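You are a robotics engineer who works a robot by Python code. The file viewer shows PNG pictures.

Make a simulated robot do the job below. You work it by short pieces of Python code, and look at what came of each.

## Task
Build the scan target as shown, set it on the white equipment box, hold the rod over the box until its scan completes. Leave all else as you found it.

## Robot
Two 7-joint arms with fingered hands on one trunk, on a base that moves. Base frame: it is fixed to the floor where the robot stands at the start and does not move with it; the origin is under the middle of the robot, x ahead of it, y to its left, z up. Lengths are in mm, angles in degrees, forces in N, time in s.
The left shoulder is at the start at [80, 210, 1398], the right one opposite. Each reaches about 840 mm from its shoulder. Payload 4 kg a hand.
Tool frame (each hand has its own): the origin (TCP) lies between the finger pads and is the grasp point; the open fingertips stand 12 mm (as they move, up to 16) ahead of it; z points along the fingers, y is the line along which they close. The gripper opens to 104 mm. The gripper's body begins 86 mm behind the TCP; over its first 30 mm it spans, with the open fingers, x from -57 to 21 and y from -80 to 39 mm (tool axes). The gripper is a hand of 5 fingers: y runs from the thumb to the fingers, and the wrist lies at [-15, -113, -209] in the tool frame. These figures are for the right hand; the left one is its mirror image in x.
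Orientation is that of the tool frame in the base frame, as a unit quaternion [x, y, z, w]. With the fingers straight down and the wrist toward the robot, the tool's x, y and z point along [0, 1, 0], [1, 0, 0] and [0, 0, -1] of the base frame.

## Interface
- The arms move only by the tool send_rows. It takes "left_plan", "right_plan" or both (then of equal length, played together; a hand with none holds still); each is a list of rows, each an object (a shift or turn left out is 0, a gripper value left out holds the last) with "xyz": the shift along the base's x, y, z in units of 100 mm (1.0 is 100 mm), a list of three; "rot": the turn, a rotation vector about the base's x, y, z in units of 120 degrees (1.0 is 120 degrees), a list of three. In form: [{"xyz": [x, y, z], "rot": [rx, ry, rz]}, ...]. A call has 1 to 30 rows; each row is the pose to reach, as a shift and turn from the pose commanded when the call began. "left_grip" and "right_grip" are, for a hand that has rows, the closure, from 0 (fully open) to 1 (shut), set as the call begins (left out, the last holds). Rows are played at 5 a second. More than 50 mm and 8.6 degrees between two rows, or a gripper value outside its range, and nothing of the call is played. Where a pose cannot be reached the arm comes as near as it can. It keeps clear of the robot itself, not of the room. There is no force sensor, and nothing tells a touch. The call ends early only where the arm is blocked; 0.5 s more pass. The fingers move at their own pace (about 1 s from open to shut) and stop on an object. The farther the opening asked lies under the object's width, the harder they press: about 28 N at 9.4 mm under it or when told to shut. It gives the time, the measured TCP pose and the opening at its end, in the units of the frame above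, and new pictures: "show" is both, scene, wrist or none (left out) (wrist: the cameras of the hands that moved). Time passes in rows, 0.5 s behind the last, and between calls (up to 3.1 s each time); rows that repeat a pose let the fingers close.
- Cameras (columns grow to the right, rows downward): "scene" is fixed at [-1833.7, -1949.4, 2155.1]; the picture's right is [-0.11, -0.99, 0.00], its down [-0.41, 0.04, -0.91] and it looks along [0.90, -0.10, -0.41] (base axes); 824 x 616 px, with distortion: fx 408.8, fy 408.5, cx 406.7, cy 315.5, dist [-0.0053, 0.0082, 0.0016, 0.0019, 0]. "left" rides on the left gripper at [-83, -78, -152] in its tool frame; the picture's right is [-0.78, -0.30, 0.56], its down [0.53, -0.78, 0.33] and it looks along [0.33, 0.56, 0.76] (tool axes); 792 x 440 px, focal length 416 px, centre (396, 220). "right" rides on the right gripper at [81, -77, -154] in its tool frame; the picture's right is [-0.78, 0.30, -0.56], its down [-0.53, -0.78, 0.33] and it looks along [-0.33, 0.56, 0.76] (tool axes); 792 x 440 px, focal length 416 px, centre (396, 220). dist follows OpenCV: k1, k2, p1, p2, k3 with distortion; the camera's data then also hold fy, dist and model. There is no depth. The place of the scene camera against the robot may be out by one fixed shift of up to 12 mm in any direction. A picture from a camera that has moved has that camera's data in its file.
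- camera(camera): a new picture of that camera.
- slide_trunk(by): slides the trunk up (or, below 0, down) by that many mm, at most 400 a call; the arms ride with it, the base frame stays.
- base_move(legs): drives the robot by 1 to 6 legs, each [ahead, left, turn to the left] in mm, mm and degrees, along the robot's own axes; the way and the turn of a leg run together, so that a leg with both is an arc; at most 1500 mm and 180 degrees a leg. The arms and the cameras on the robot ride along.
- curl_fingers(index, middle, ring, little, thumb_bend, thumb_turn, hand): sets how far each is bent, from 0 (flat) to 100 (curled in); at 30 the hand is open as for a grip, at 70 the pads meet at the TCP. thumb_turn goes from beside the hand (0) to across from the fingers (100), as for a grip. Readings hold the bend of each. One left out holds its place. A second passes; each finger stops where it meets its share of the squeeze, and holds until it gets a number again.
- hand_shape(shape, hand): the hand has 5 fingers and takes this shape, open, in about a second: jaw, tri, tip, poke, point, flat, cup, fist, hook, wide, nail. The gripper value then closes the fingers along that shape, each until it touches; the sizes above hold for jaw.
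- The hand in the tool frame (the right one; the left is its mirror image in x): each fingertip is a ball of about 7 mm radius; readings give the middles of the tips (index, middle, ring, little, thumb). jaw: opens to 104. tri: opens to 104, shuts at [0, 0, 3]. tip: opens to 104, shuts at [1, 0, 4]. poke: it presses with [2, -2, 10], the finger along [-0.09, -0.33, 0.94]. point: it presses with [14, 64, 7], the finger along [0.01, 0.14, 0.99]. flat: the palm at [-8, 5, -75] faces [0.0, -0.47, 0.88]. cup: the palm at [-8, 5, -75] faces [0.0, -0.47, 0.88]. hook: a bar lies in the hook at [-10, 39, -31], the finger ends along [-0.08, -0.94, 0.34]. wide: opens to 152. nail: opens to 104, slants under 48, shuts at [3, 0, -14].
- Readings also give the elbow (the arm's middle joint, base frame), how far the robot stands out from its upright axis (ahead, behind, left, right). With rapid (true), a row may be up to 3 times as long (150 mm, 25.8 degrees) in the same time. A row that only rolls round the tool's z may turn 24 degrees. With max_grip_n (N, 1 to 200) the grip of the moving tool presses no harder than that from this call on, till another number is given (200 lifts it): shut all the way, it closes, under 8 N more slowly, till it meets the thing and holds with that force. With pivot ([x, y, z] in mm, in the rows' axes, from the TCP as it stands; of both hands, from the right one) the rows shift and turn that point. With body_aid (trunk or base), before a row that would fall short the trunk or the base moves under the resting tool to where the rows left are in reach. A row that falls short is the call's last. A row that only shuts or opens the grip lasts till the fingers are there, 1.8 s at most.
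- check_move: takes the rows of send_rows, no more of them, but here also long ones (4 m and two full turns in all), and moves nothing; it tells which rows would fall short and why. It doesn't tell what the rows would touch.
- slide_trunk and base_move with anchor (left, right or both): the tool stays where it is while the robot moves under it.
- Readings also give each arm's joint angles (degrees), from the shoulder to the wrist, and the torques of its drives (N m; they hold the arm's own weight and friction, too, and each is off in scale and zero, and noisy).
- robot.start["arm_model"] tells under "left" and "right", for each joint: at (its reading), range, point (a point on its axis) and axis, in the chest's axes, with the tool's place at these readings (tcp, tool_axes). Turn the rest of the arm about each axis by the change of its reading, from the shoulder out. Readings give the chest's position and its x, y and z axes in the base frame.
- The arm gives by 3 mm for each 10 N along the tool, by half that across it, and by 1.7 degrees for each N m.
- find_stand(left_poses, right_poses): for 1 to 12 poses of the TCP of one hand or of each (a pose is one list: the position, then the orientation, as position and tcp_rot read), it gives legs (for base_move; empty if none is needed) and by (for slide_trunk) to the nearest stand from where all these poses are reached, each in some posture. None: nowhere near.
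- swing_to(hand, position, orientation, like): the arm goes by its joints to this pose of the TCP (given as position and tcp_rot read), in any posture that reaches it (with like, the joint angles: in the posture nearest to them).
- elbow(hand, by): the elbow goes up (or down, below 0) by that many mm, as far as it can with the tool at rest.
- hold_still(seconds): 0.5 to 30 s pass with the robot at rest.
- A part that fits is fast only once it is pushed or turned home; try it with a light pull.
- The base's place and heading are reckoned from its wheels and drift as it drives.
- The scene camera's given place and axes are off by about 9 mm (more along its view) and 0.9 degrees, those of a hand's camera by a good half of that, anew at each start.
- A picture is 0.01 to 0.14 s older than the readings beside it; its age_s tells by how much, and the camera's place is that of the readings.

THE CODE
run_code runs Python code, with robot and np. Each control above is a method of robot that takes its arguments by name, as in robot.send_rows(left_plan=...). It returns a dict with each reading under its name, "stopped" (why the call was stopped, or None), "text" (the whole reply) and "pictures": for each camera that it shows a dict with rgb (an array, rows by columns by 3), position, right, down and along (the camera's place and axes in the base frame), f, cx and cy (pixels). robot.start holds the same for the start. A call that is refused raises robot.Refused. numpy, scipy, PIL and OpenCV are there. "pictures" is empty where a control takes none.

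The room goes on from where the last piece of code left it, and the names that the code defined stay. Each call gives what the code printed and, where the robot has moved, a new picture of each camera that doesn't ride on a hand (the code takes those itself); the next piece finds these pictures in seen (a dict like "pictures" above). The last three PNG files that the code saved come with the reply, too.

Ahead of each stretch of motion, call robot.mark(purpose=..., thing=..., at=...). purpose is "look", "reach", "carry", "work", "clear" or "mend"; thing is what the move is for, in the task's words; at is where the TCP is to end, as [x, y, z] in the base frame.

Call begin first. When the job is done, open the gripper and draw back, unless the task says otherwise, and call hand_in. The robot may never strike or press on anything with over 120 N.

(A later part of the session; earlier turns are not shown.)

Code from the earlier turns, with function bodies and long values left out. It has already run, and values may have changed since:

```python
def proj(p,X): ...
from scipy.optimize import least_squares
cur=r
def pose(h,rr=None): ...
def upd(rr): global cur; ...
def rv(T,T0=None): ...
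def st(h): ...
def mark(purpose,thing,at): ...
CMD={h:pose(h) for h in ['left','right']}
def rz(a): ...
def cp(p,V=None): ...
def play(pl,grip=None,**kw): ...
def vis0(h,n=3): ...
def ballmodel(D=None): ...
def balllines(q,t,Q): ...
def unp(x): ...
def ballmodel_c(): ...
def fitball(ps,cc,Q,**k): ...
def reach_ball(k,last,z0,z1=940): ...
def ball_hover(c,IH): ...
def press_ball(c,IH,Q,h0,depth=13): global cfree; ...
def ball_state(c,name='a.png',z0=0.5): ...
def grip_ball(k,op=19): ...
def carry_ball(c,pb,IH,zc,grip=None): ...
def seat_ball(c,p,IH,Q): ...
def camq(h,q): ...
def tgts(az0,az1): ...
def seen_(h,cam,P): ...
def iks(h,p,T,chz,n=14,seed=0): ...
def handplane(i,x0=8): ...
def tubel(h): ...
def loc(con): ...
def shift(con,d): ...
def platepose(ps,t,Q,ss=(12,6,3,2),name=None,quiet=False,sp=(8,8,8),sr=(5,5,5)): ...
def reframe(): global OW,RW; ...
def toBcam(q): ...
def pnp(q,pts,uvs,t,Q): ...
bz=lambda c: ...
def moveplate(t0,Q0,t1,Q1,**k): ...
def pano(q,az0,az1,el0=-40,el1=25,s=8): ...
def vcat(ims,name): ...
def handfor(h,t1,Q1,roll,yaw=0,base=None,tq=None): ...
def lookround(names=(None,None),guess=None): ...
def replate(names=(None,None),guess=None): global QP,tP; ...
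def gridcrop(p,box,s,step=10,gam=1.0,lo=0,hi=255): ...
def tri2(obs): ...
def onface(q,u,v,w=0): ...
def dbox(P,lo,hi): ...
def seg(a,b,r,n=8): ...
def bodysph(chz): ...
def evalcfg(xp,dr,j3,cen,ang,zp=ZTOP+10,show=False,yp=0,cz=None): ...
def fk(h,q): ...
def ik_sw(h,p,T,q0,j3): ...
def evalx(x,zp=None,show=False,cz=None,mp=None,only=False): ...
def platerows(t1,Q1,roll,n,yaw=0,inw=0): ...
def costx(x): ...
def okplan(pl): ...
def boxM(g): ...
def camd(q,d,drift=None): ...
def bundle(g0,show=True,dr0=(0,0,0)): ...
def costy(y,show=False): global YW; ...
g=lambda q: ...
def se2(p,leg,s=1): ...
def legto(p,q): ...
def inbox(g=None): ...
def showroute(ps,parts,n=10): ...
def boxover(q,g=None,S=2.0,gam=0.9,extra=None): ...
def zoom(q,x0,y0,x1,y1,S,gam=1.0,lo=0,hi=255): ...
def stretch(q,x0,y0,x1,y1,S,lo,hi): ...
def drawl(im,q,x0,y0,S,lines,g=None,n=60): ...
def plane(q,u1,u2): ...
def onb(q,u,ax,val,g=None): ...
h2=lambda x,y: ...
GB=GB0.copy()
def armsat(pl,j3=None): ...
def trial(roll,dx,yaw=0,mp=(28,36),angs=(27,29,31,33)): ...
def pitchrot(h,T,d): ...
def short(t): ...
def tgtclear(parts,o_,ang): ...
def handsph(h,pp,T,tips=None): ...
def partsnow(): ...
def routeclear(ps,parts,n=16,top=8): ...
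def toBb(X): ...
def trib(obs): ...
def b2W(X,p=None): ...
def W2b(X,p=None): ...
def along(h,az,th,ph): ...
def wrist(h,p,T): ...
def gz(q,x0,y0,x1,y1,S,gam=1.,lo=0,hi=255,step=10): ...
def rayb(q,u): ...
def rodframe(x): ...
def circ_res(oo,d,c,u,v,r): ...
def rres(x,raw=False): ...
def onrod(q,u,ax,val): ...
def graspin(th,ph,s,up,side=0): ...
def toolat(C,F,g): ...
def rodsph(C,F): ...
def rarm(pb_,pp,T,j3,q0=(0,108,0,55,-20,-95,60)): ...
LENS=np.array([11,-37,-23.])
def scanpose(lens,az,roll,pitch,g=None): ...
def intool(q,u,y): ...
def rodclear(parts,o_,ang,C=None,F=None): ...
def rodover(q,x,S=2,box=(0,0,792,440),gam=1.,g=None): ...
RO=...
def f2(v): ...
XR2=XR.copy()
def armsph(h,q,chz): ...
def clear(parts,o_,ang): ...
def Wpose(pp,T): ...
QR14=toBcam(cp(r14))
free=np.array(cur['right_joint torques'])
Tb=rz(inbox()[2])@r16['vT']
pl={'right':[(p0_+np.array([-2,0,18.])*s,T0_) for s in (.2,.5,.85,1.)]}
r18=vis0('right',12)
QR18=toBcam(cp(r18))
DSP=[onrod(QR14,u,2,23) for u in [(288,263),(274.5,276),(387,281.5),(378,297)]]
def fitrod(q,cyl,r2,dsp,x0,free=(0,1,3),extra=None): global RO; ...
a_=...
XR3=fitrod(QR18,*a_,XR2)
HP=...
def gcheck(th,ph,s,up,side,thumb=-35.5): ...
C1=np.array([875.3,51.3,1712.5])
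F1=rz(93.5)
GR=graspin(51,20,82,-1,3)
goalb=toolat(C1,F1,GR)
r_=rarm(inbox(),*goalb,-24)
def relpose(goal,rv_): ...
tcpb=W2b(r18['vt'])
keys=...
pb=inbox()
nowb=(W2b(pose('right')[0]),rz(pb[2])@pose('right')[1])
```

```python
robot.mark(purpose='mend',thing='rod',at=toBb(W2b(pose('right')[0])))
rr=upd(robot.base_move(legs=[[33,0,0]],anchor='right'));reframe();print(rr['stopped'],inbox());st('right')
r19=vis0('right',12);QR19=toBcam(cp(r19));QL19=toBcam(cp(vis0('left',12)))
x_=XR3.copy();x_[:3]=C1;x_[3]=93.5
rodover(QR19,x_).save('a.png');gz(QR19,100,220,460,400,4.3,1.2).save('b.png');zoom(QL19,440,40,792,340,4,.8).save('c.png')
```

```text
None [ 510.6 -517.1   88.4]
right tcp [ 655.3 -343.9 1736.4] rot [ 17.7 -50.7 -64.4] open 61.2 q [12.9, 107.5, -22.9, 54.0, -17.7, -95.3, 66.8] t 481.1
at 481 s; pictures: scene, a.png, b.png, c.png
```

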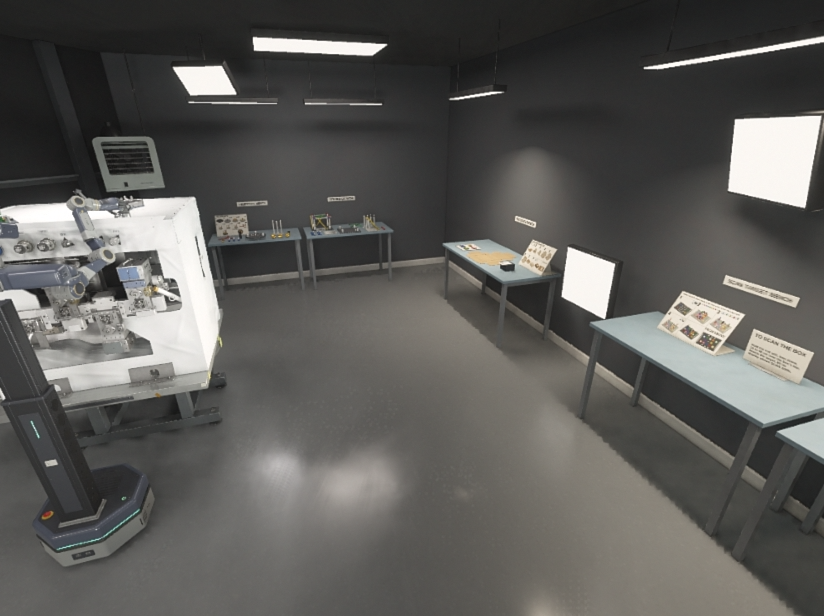

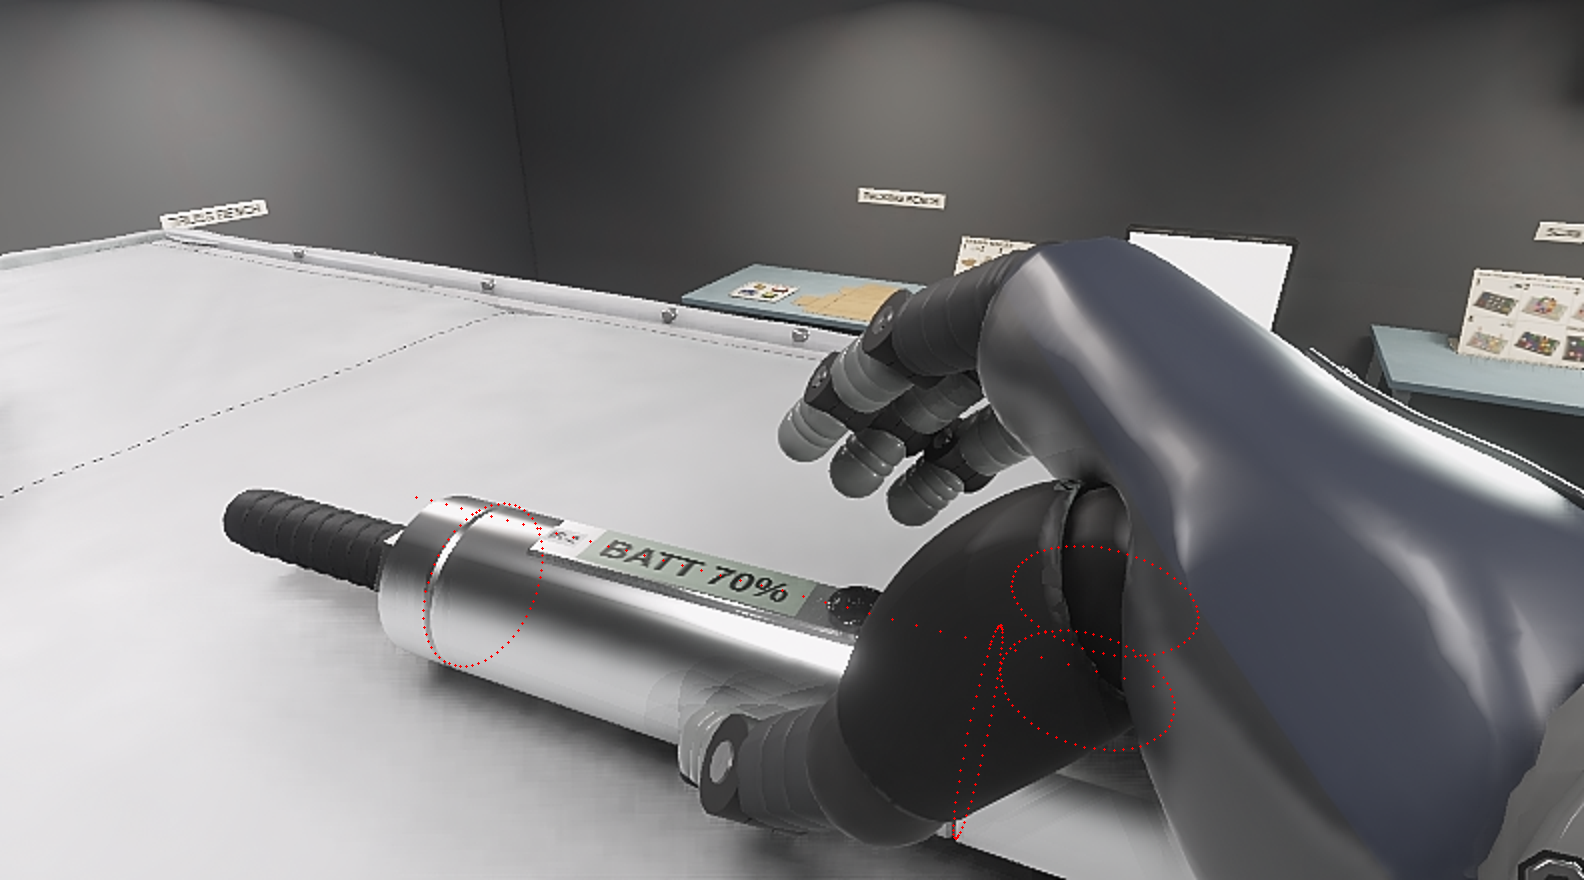

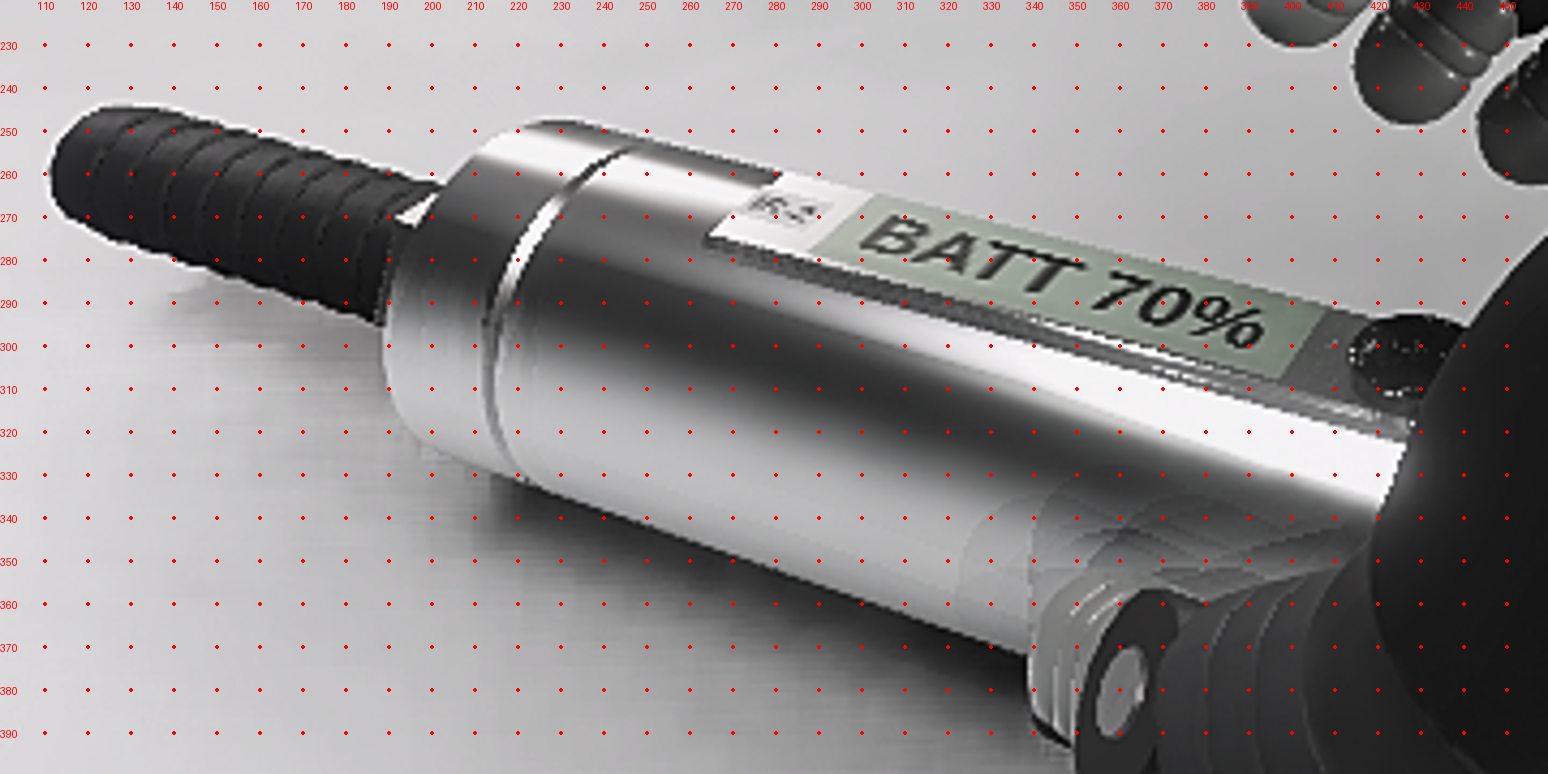

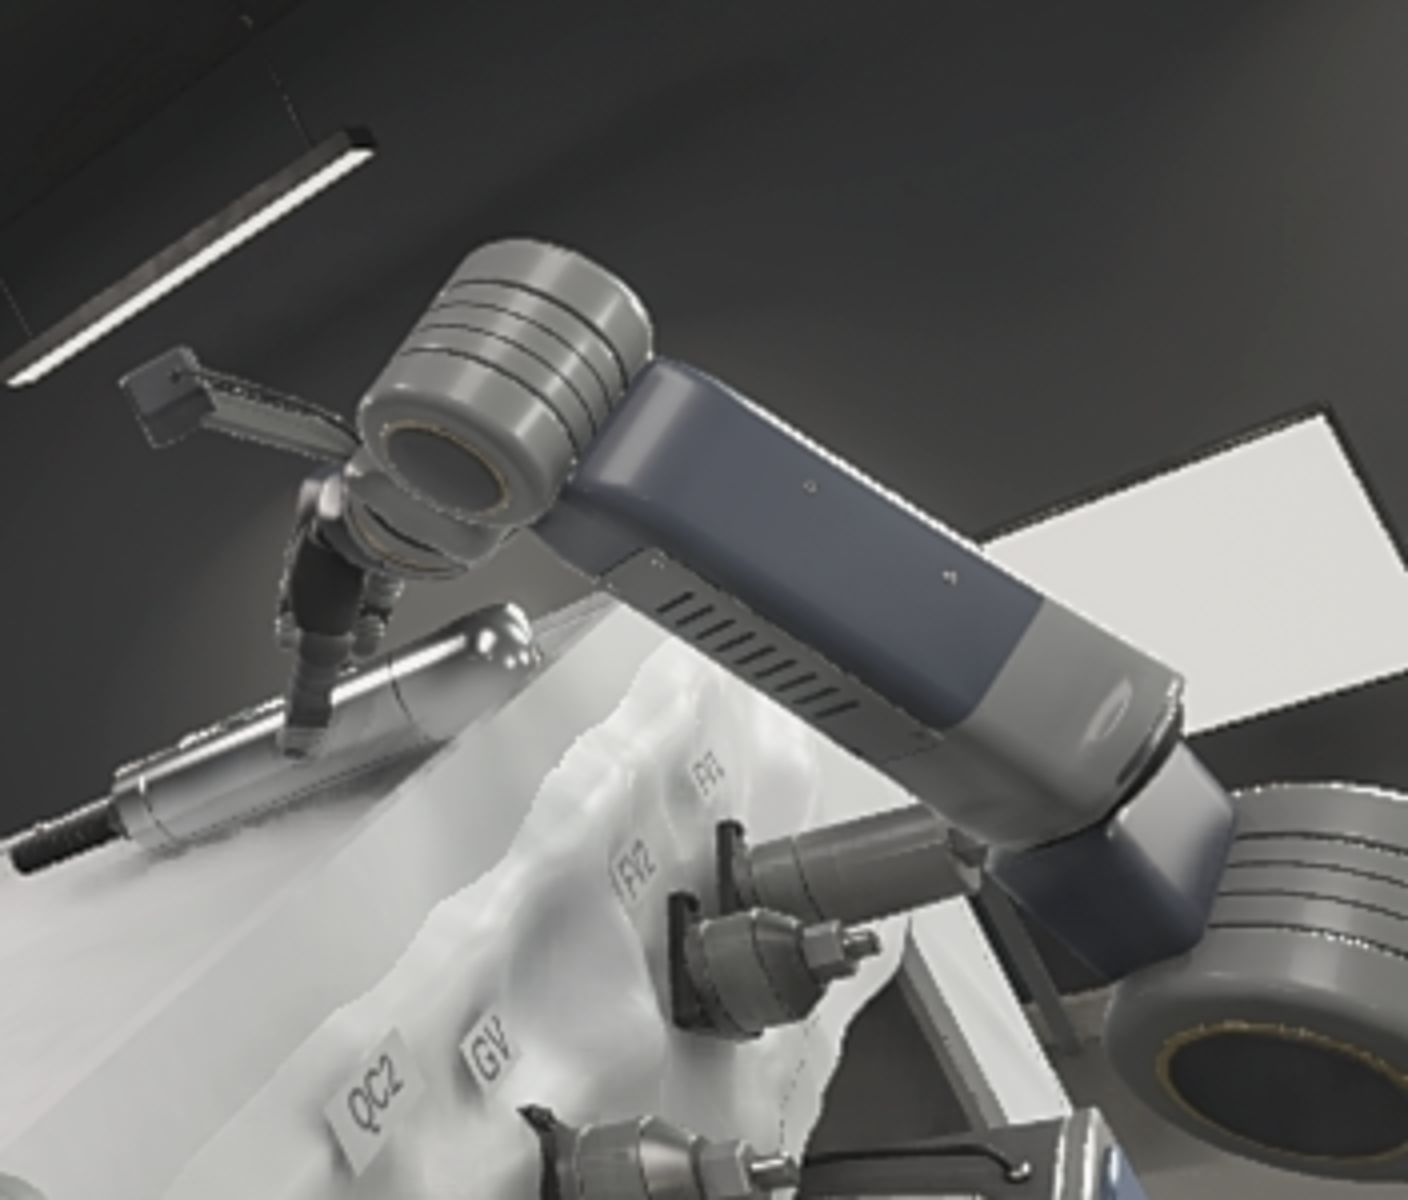

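```python
a_=([(234,247.6),(280,259),(224,333),(280,353.5),(335,371.3)],[(245,254.7),(232,262),(217,280),(213.2,298),(214.3,315),(221,329)],[(303.5,265),(289,277.5),(407,290.5),(397.5,307.7)])
XR4=fitrod(QR19,*a_,XR3);x2=fitrod(QR19,*a_,XR3,free=(0,1,2,3))
C1=np.array(XR4[:3]+x2[:3])/2;F1=rz((XR4[3]+x2[3])/2)
GR=graspin(51,20,79,-1,3);r_=rarm(inbox(),*toolat(C1,F1,GR),-23);print(r_[0].round(),sorted([(round(v),k) for k,v in r_[3].items()])[:5])
tcpb=W2b(r19['vt']);print('now',((tcpb-C1)@F1).round(1))
keys=[graspin(46,25.5,75,21,4),graspin(48,23,77,13,3.5),graspin(50,21,79,6,3),graspin(51,20,79,1.5,3),graspin(51,20,79,-.5,3)]
pl={'right':[relpose(Wpose(*toolat(C1,F1,g)),r19) for g in keys]};okplan(pl)
mark('mend','rod',pl['right'][-1][0]);free=np.array(cur['right_joint torques'])
rr=play(pl);st('right');print(np.array(cur['right_joint torques'])-free,cur['right_bend'],cur['right_fingertips'])
r20=vis0('right',12);QR20=toBcam(cp(r20));QL20=toBcam(cp(vis0('left',12)))
tcpb=W2b(r20['vt']);Tb=rz(inbox()[2])@r20['vT'];print('tcp in rod frame',((tcpb-C1)@F1).round(1),GR[0].round(1),rv(F1.T@Tb,GR[1]))
print([((tcpb+Tb@np.array(t)-C1)@F1).round(1).tolist() for t in cur['right_fingertips']])
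x_=XR4.copy();x_[:3]=C1;x_[3]=(XR4[3]+x2[3])/2
rodover(QR20,x_).save('a.png');rodover(QL20,x_,4,(440,40,792,340),.8).save('b.png')
```

```text
rod [ 876.2   51.1 1712.2   93.8   -0.    -1.6] rms 1.06
rod [ 877.1   51.8 1711.5   94.    -0.    -1.6] rms 1.05
[  9. 112. -23.  40. -20. -98.  71.] [(6, 'rhand/box'), (19, 'rhand/lip'), (23, 'rfore/lip'), (32, 'relbow/FV1'), (36, 'rfore/box')]
now [75.7 -1.  25.6]
right tcp [ 657.1 -344.2 1714.5] rot [ 16.7 -43.3 -73.4] open 61.2 q [9.2, 111.4, -23.5, 42.6, -20.1, -99.9, 70.7] t 482.7
[-0.2  0.2 -0.3 -0.4 -0.1 -0.1  0.1] [45.0, 45.0, 46.0, 0.0, 47.0, 99.0] [[6.6, 39.0, 2.8], [-11.6, 38.9, 3.7], [-27.5, 38.5, -0.3], [-52.5, 76.0, -36.0], [0.2, -35.2, 3.3]]
tcp in rod frame [79.3 -2.4  4. ] [79.  -3.2  0.1] [-0.2 -0.  -0.1]
[[86.1, -38.4, 19.4], [72.5, -42.5, 7.9], [57.7, -44.5, 1.3], [15.7, -75.5, 25.5], [81.5, 29.7, -10.4]]
at 483 s; pictures: scene, a.png, b.png
```

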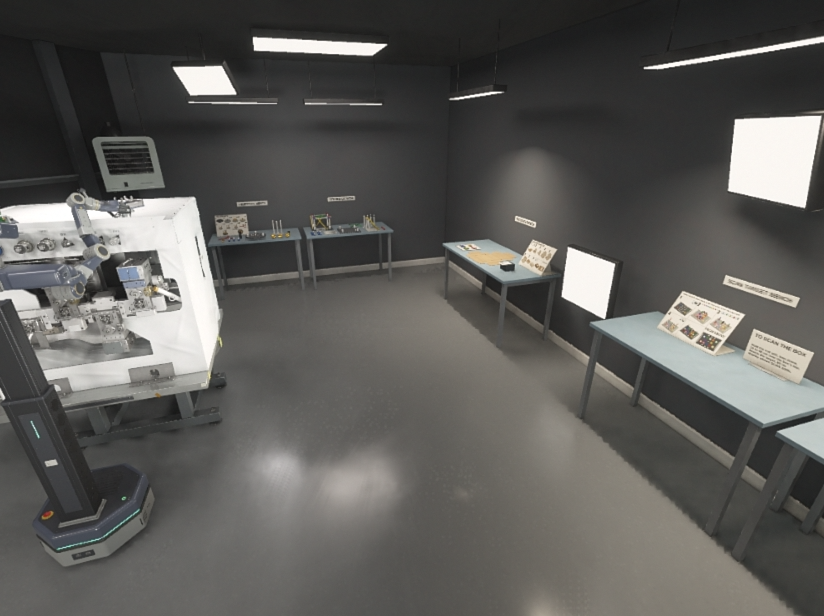

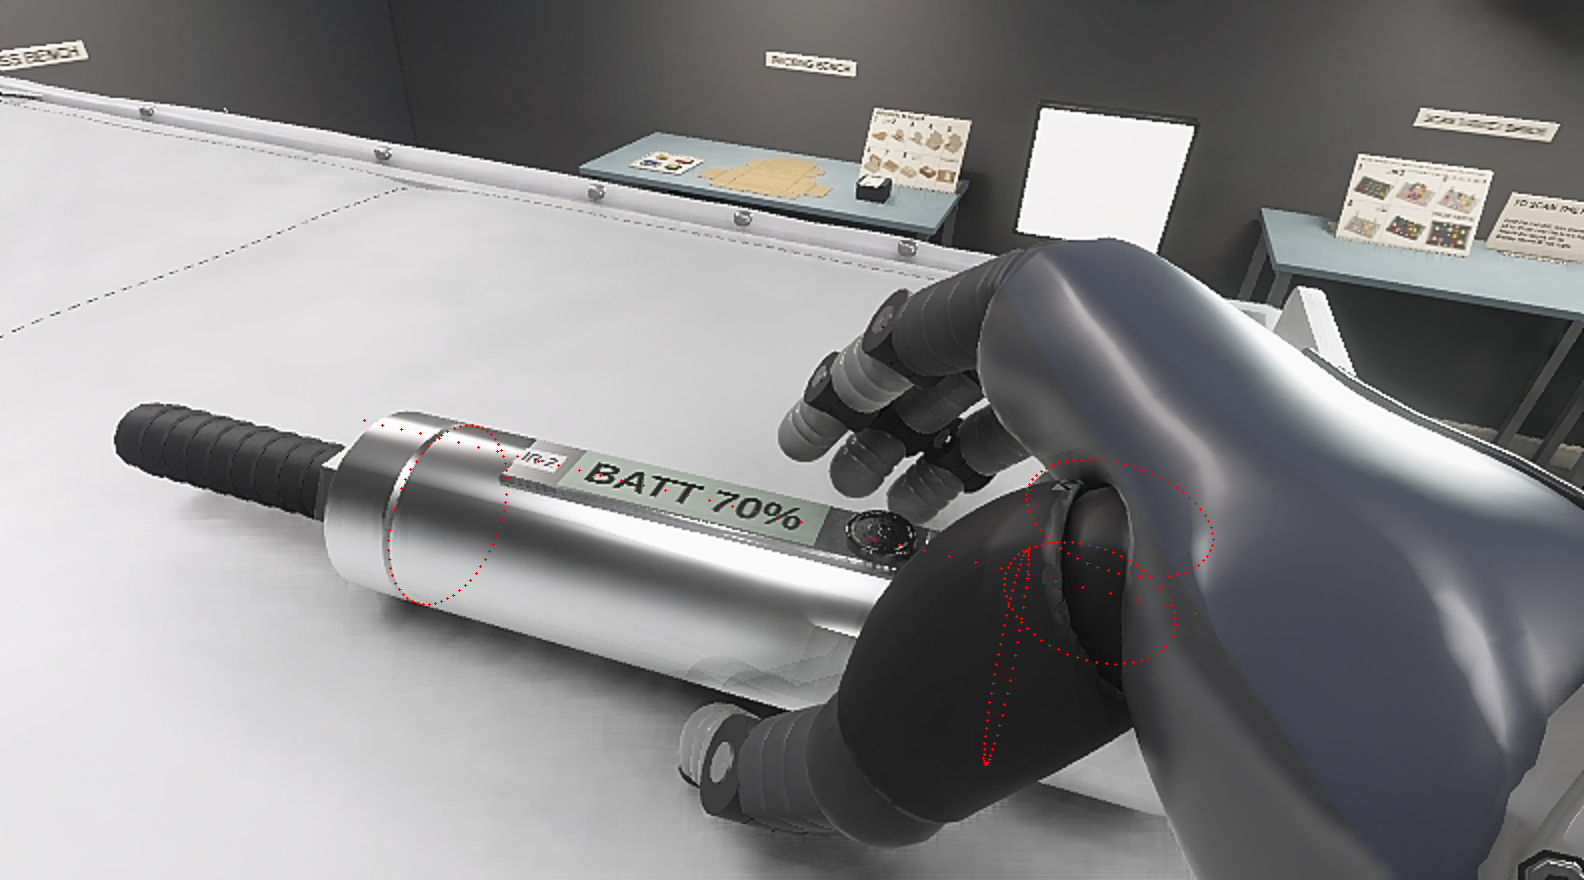

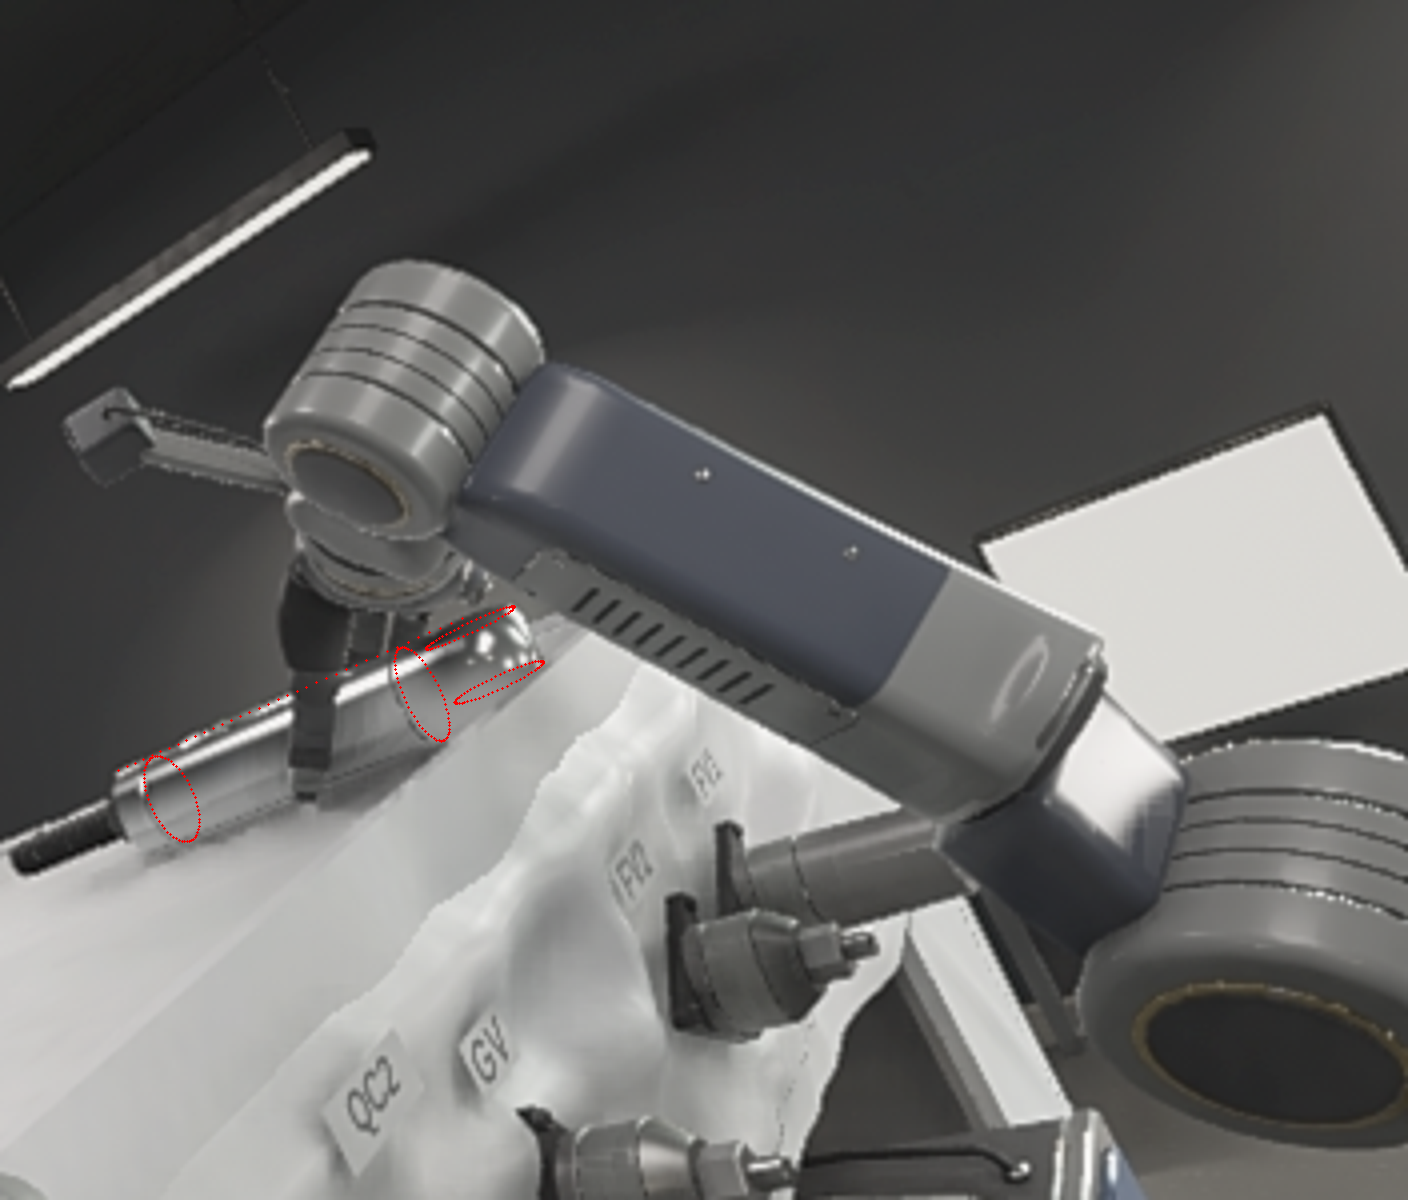

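```python
p0_,T0_=CMD['right'];pl={'right':[(p0_+np.array([0,1.2,-3.5]),T0_)]};okplan(pl)
rr=play(pl);st('right');dt_=np.array(cur['right_joint torques'])-free;print(dt_)
r21=vis0('right',4);tcpb=W2b(r21['vt']);Tb=rz(inbox()[2])@r21['vT'];print('tcp in rod frame',((tcpb-C1)@F1).round(1))
assert dt_[1]>-4
free=np.array(cur['right_joint torques'])
rr=upd(robot.curl_fingers(hand='right',index=66,middle=66,ring=68,thumb_bend=61))
print(cur['right_opening'],cur['right_bend'],cur['right_fingertips'],np.array(cur['right_joint torques'])-free)
r22=vis0('right',12);QR22=toBcam(cp(r22));QL22=toBcam(cp(vis0('left',12)))
tcpb=W2b(r22['vt']);Tb=rz(inbox()[2])@r22['vT'];print('tcp in rod frame',((tcpb-C1)@F1).round(1))
tp=[((tcpb+Tb@np.array(t)-C1)@F1) for t in cur['right_fingertips']];print([(t.round(1).tolist(),round(np.hypot(*t[1:]),1)) for t in tp])
rodover(QR22,x_).save('a.png');rodover(QL22,x_,8,(430,150,610,290),.8).save('b.png')
```

```text
right tcp [ 656.5 -342.  1714.2] rot [ 16.8 -43.4 -73.3] open 59.7 q [9.3, 111.0, -23.4, 43.3, -20.2, -100.1, 70.8] t 483.4
[-0.6 -2.4 -0.1 -2.   0.3 -0.6 -0.1]
tcp in rod frame [78.6 -1.2  2. ]
39.7 [55.0, 56.0, 56.0, 0.0, 57.0, 100.0] [[6.7, 24.9, 5.9], [-11.7, 22.2, 6.8], [-31.2, 23.0, 4.6], [-52.5, 76.0, -36.0], [-2.8, -28.7, 3.7]] [-0.3 -2.4  0.1  0.3  0.6 -1.5  0. ]
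tcp in rod frame [78.4 -2.5  2.7]
[([87.4, -25.9, 11.2], np.float64(28.2)), ([73.7, -27.8, -1.2], np.float64(27.8)), ([57.2, -32.4, -10.8], np.float64(34.1)), ([15.4, -75.8, 24.9], np.float64(79.8)), ([78.4, 22.7, -11.8], np.float64(25.5))]
at 485 s; pictures: scene, a.png, b.png
```

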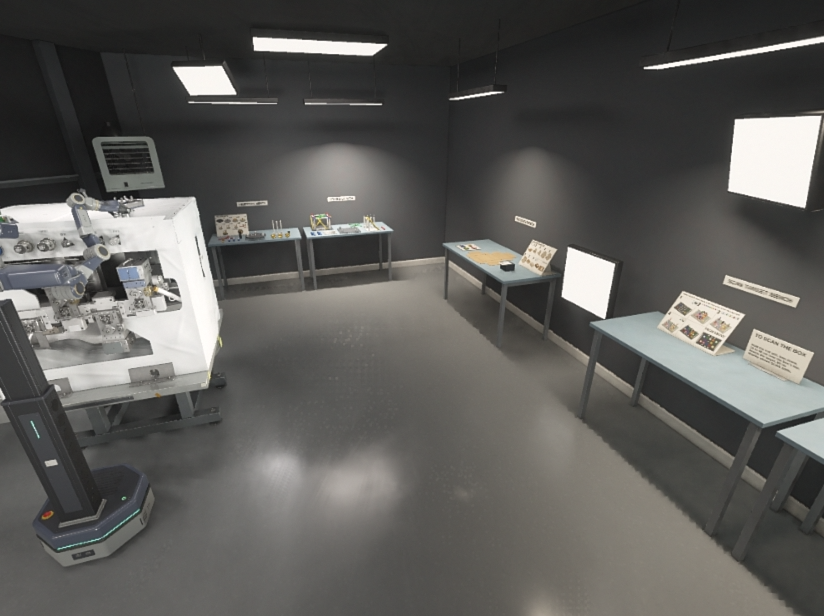

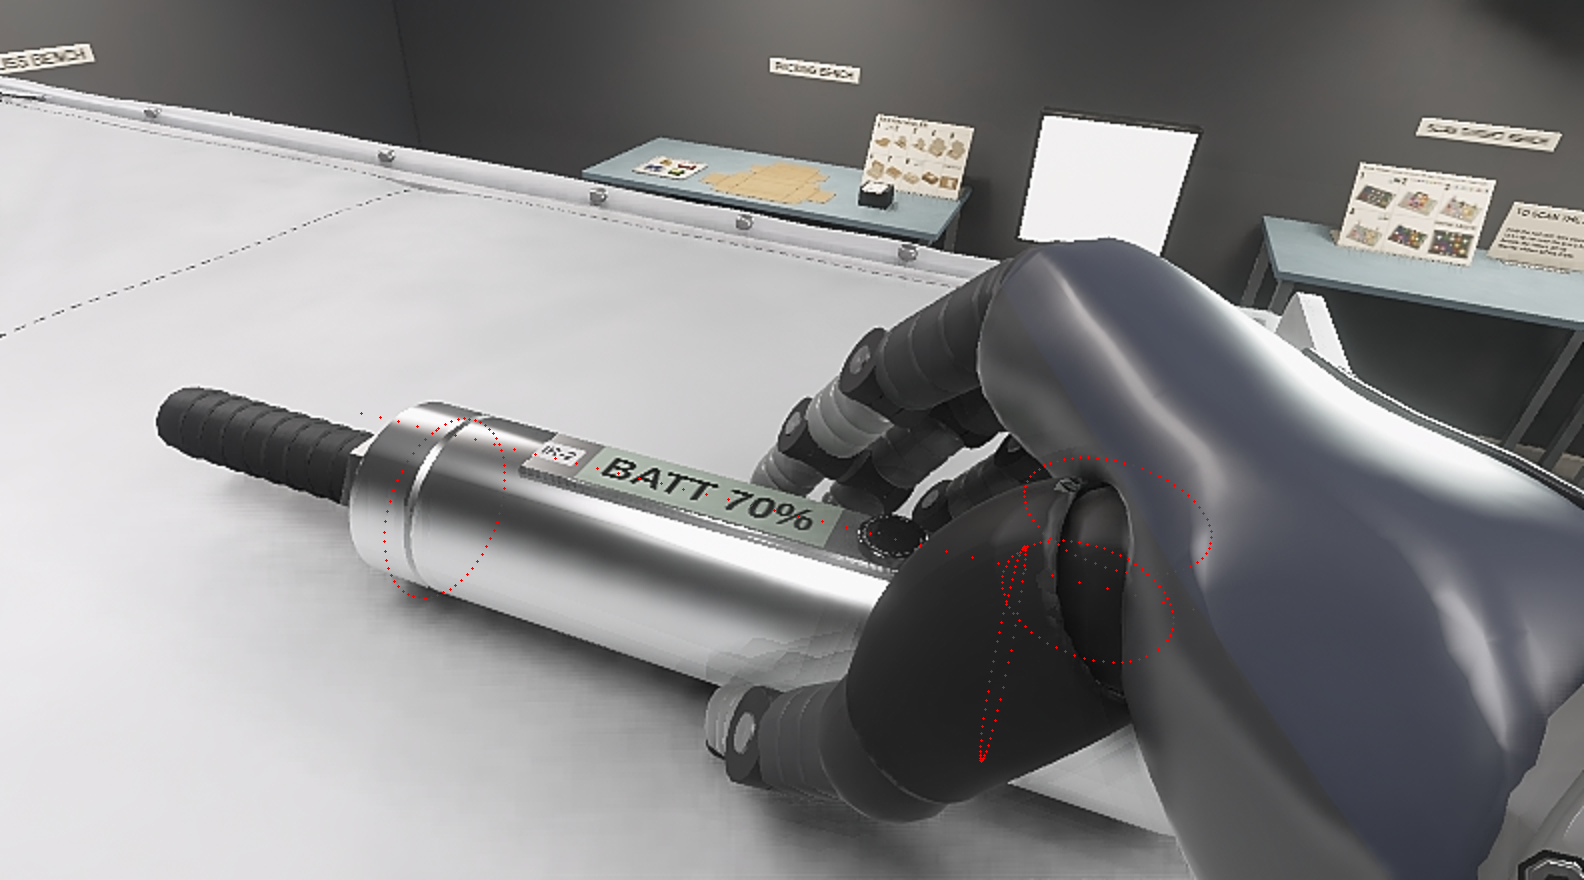

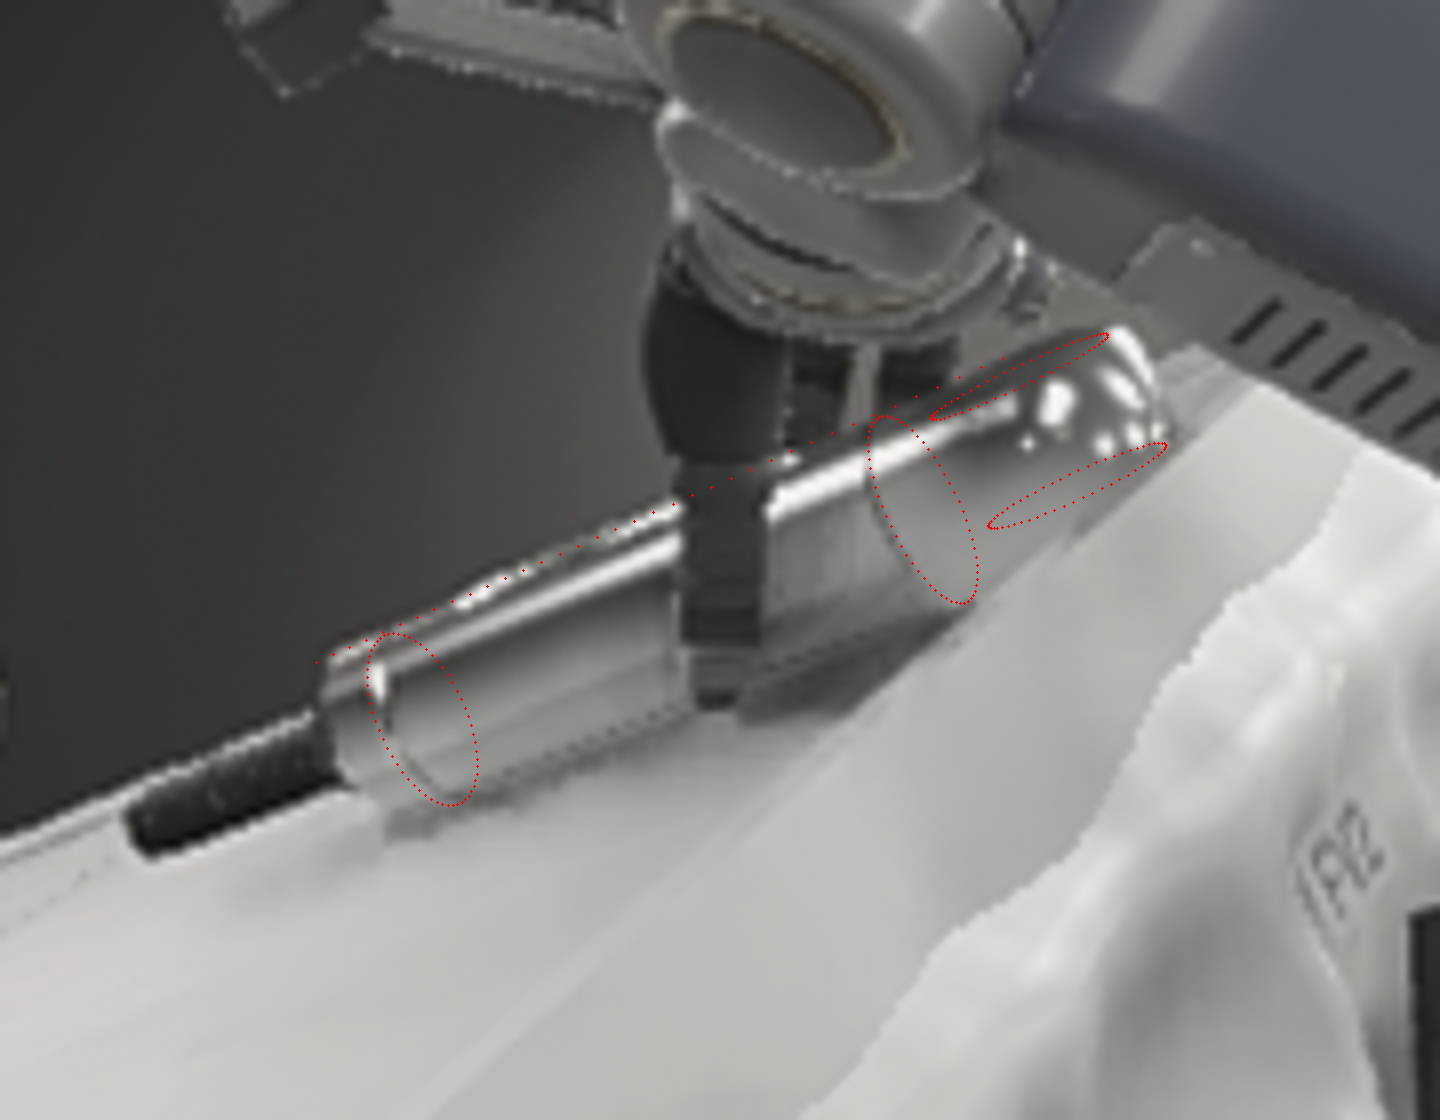

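```python
p0_,T0_=CMD['right']
pl={'right':[(p0_+np.array([-2,0,17.])*s,T0_) for s in (.15,.35,.6,.85,1.)]};okplan(pl)
mark('carry','rod',pl['right'][-1][0])
rr=play(pl);st('right');print(cur['right_opening'],cur['right_bend'],cur['right_fingertips'],np.array(cur['right_joint torques'])-free, cur['right_joint torques'])
r23=vis0('right',12);QR23=toBcam(cp(r23));QL23=toBcam(cp(vis0('left',12)))
zoom(QR23,0,0,792,440,2).save('a.png');rodover(QL23,x_,8,(430,150,610,290),.8).save('b.png');gz(QR23,60,170,470,380,3.8,1.2).save('c.png')
```

```text
right tcp [ 656.2 -344.4 1729.4] rot [ 16.6 -43.4 -73.5] open 40.1 q [8.4, 114.4, -23.3, 39.0, -20.3, -99.2, 70.3] t 487.0
40.1 [57.0, 58.0, 62.0, 0.0, 57.0, 100.0] [[6.9, 22.2, 6.1], [-11.8, 21.0, 6.6], [-31.5, 14.3, 4.2], [-52.5, 76.0, -36.0], [-0.8, -32.0, 4.3]] [ 0.   5.2 -0.8  3.  -0.8  1.3  0.2] [0.1, 16.98, 0.54, 3.78, -0.83, 1.77, 0.24]
at 487 s; pictures: scene, a.png, b.png, c.png
```

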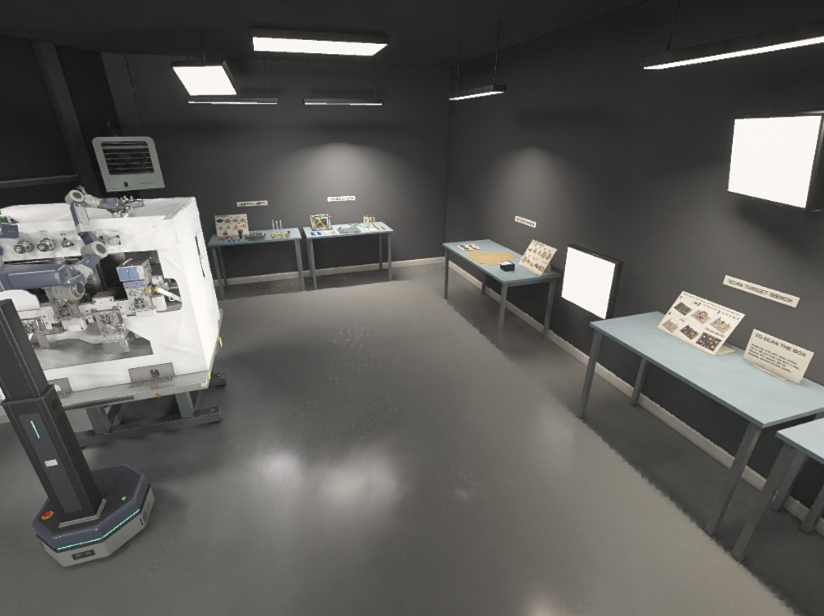

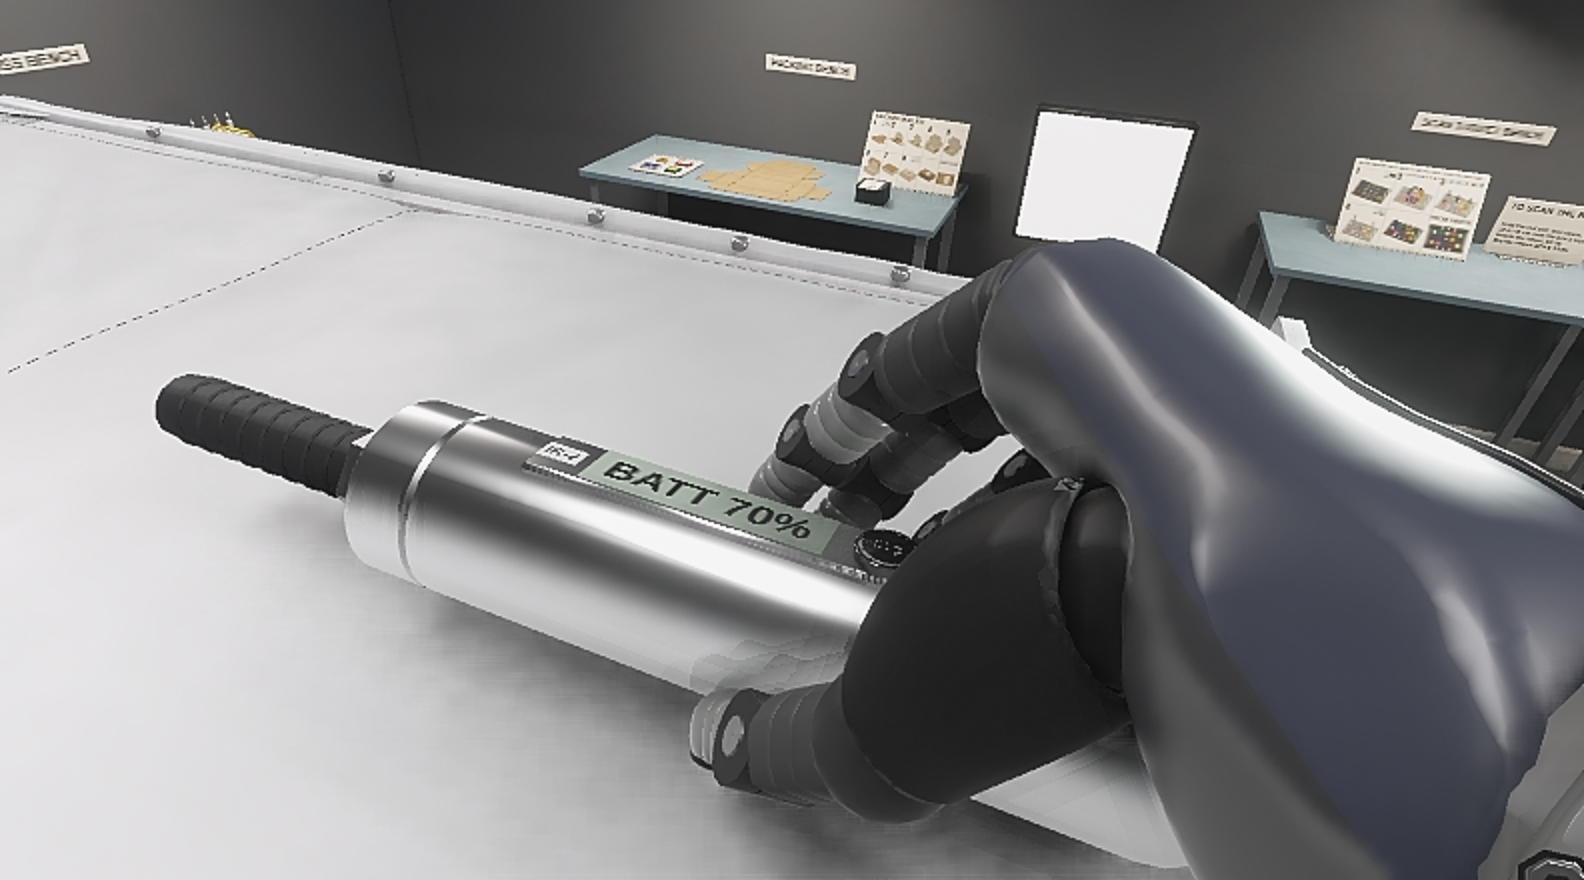

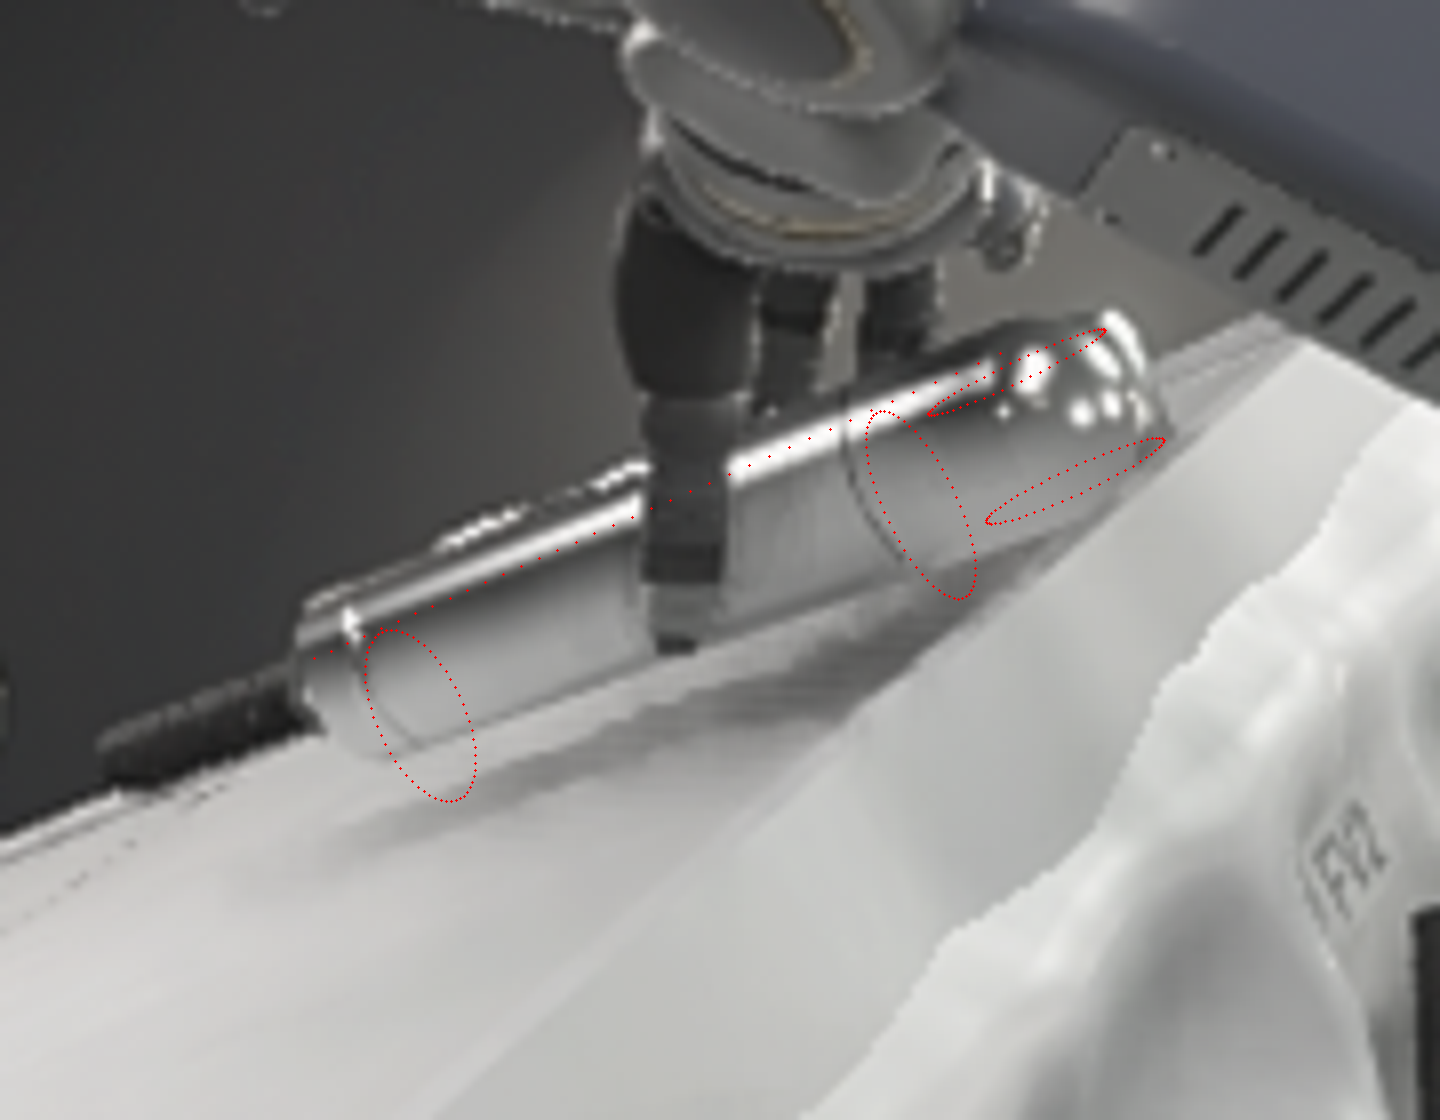

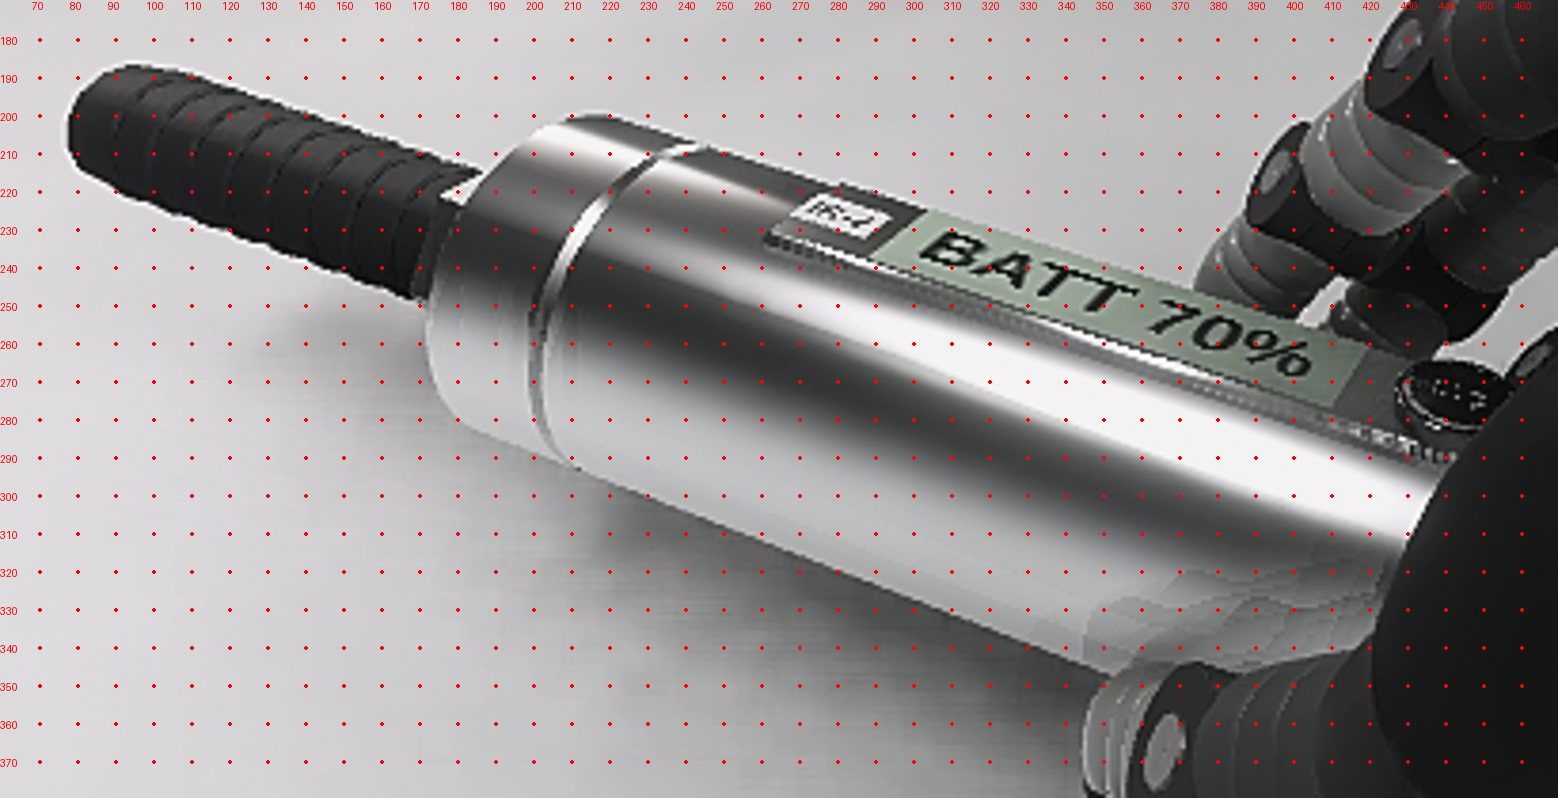

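```python
a_=([(220,200),(245,207.5),(272,215.5),(212,293),(280,320),(345,345)],[(240,208.5),(225,216),(210,234),(201,256),(201,275),(208,290)],[(303.5,224),(288.5,237.5),(420,260.5),(409.5,277.5)])
x0=x_.copy();x0[2]+=12
XH=fitrod(QR23,*a_,x0,free=(0,1,2,3,4,5));rodover(QL23,XH,8,(430,150,610,290),.8).save('a.png')
def inh(x,rv_):
    C,F=rodframe(x);tcpb=W2b(rv_['vt']);Tb=rz(inbox()[2])@rv_['vT'];return (tcpb-C)@F,F.T@Tb
GH=inh(XH,r23);print(GH[0].round(1),'wrist',wrist('right',*GH).round())
for t in cur['right_fingertips']:
    X=GH[0]+GH[1]@np.array(t);print(X.round(1),round(np.hypot(*X[1:]),1),round(np.degrees(np.arctan2(X[2],abs(X[1])))))
C,F=rodframe(XH);print('lens',(C+F@LENS).round(1),'tilt',np.degrees(np.arccos(F[2,2])).round(1))
```

```text
rod [ 862.6   48.8 1726.1   87.7    0.     5.8] rms 0.44
[80.7 -5.7  4.6] wrist [-79. 147.  94.]
[ 92.1 -24.7  13.9] 28.4 29
[ 78.3 -30.5   2.6] 30.6 5
[ 61.3 -30.9  -9.7] 32.4 -17
[ 25.4 -82.6  33.9] 89.3 22
[ 79.7  21.4 -12.9] 25.0 -31
lens [ 897.4   58.4 1699.5] tilt 5.8
at 487 s; pictures: a.png
```

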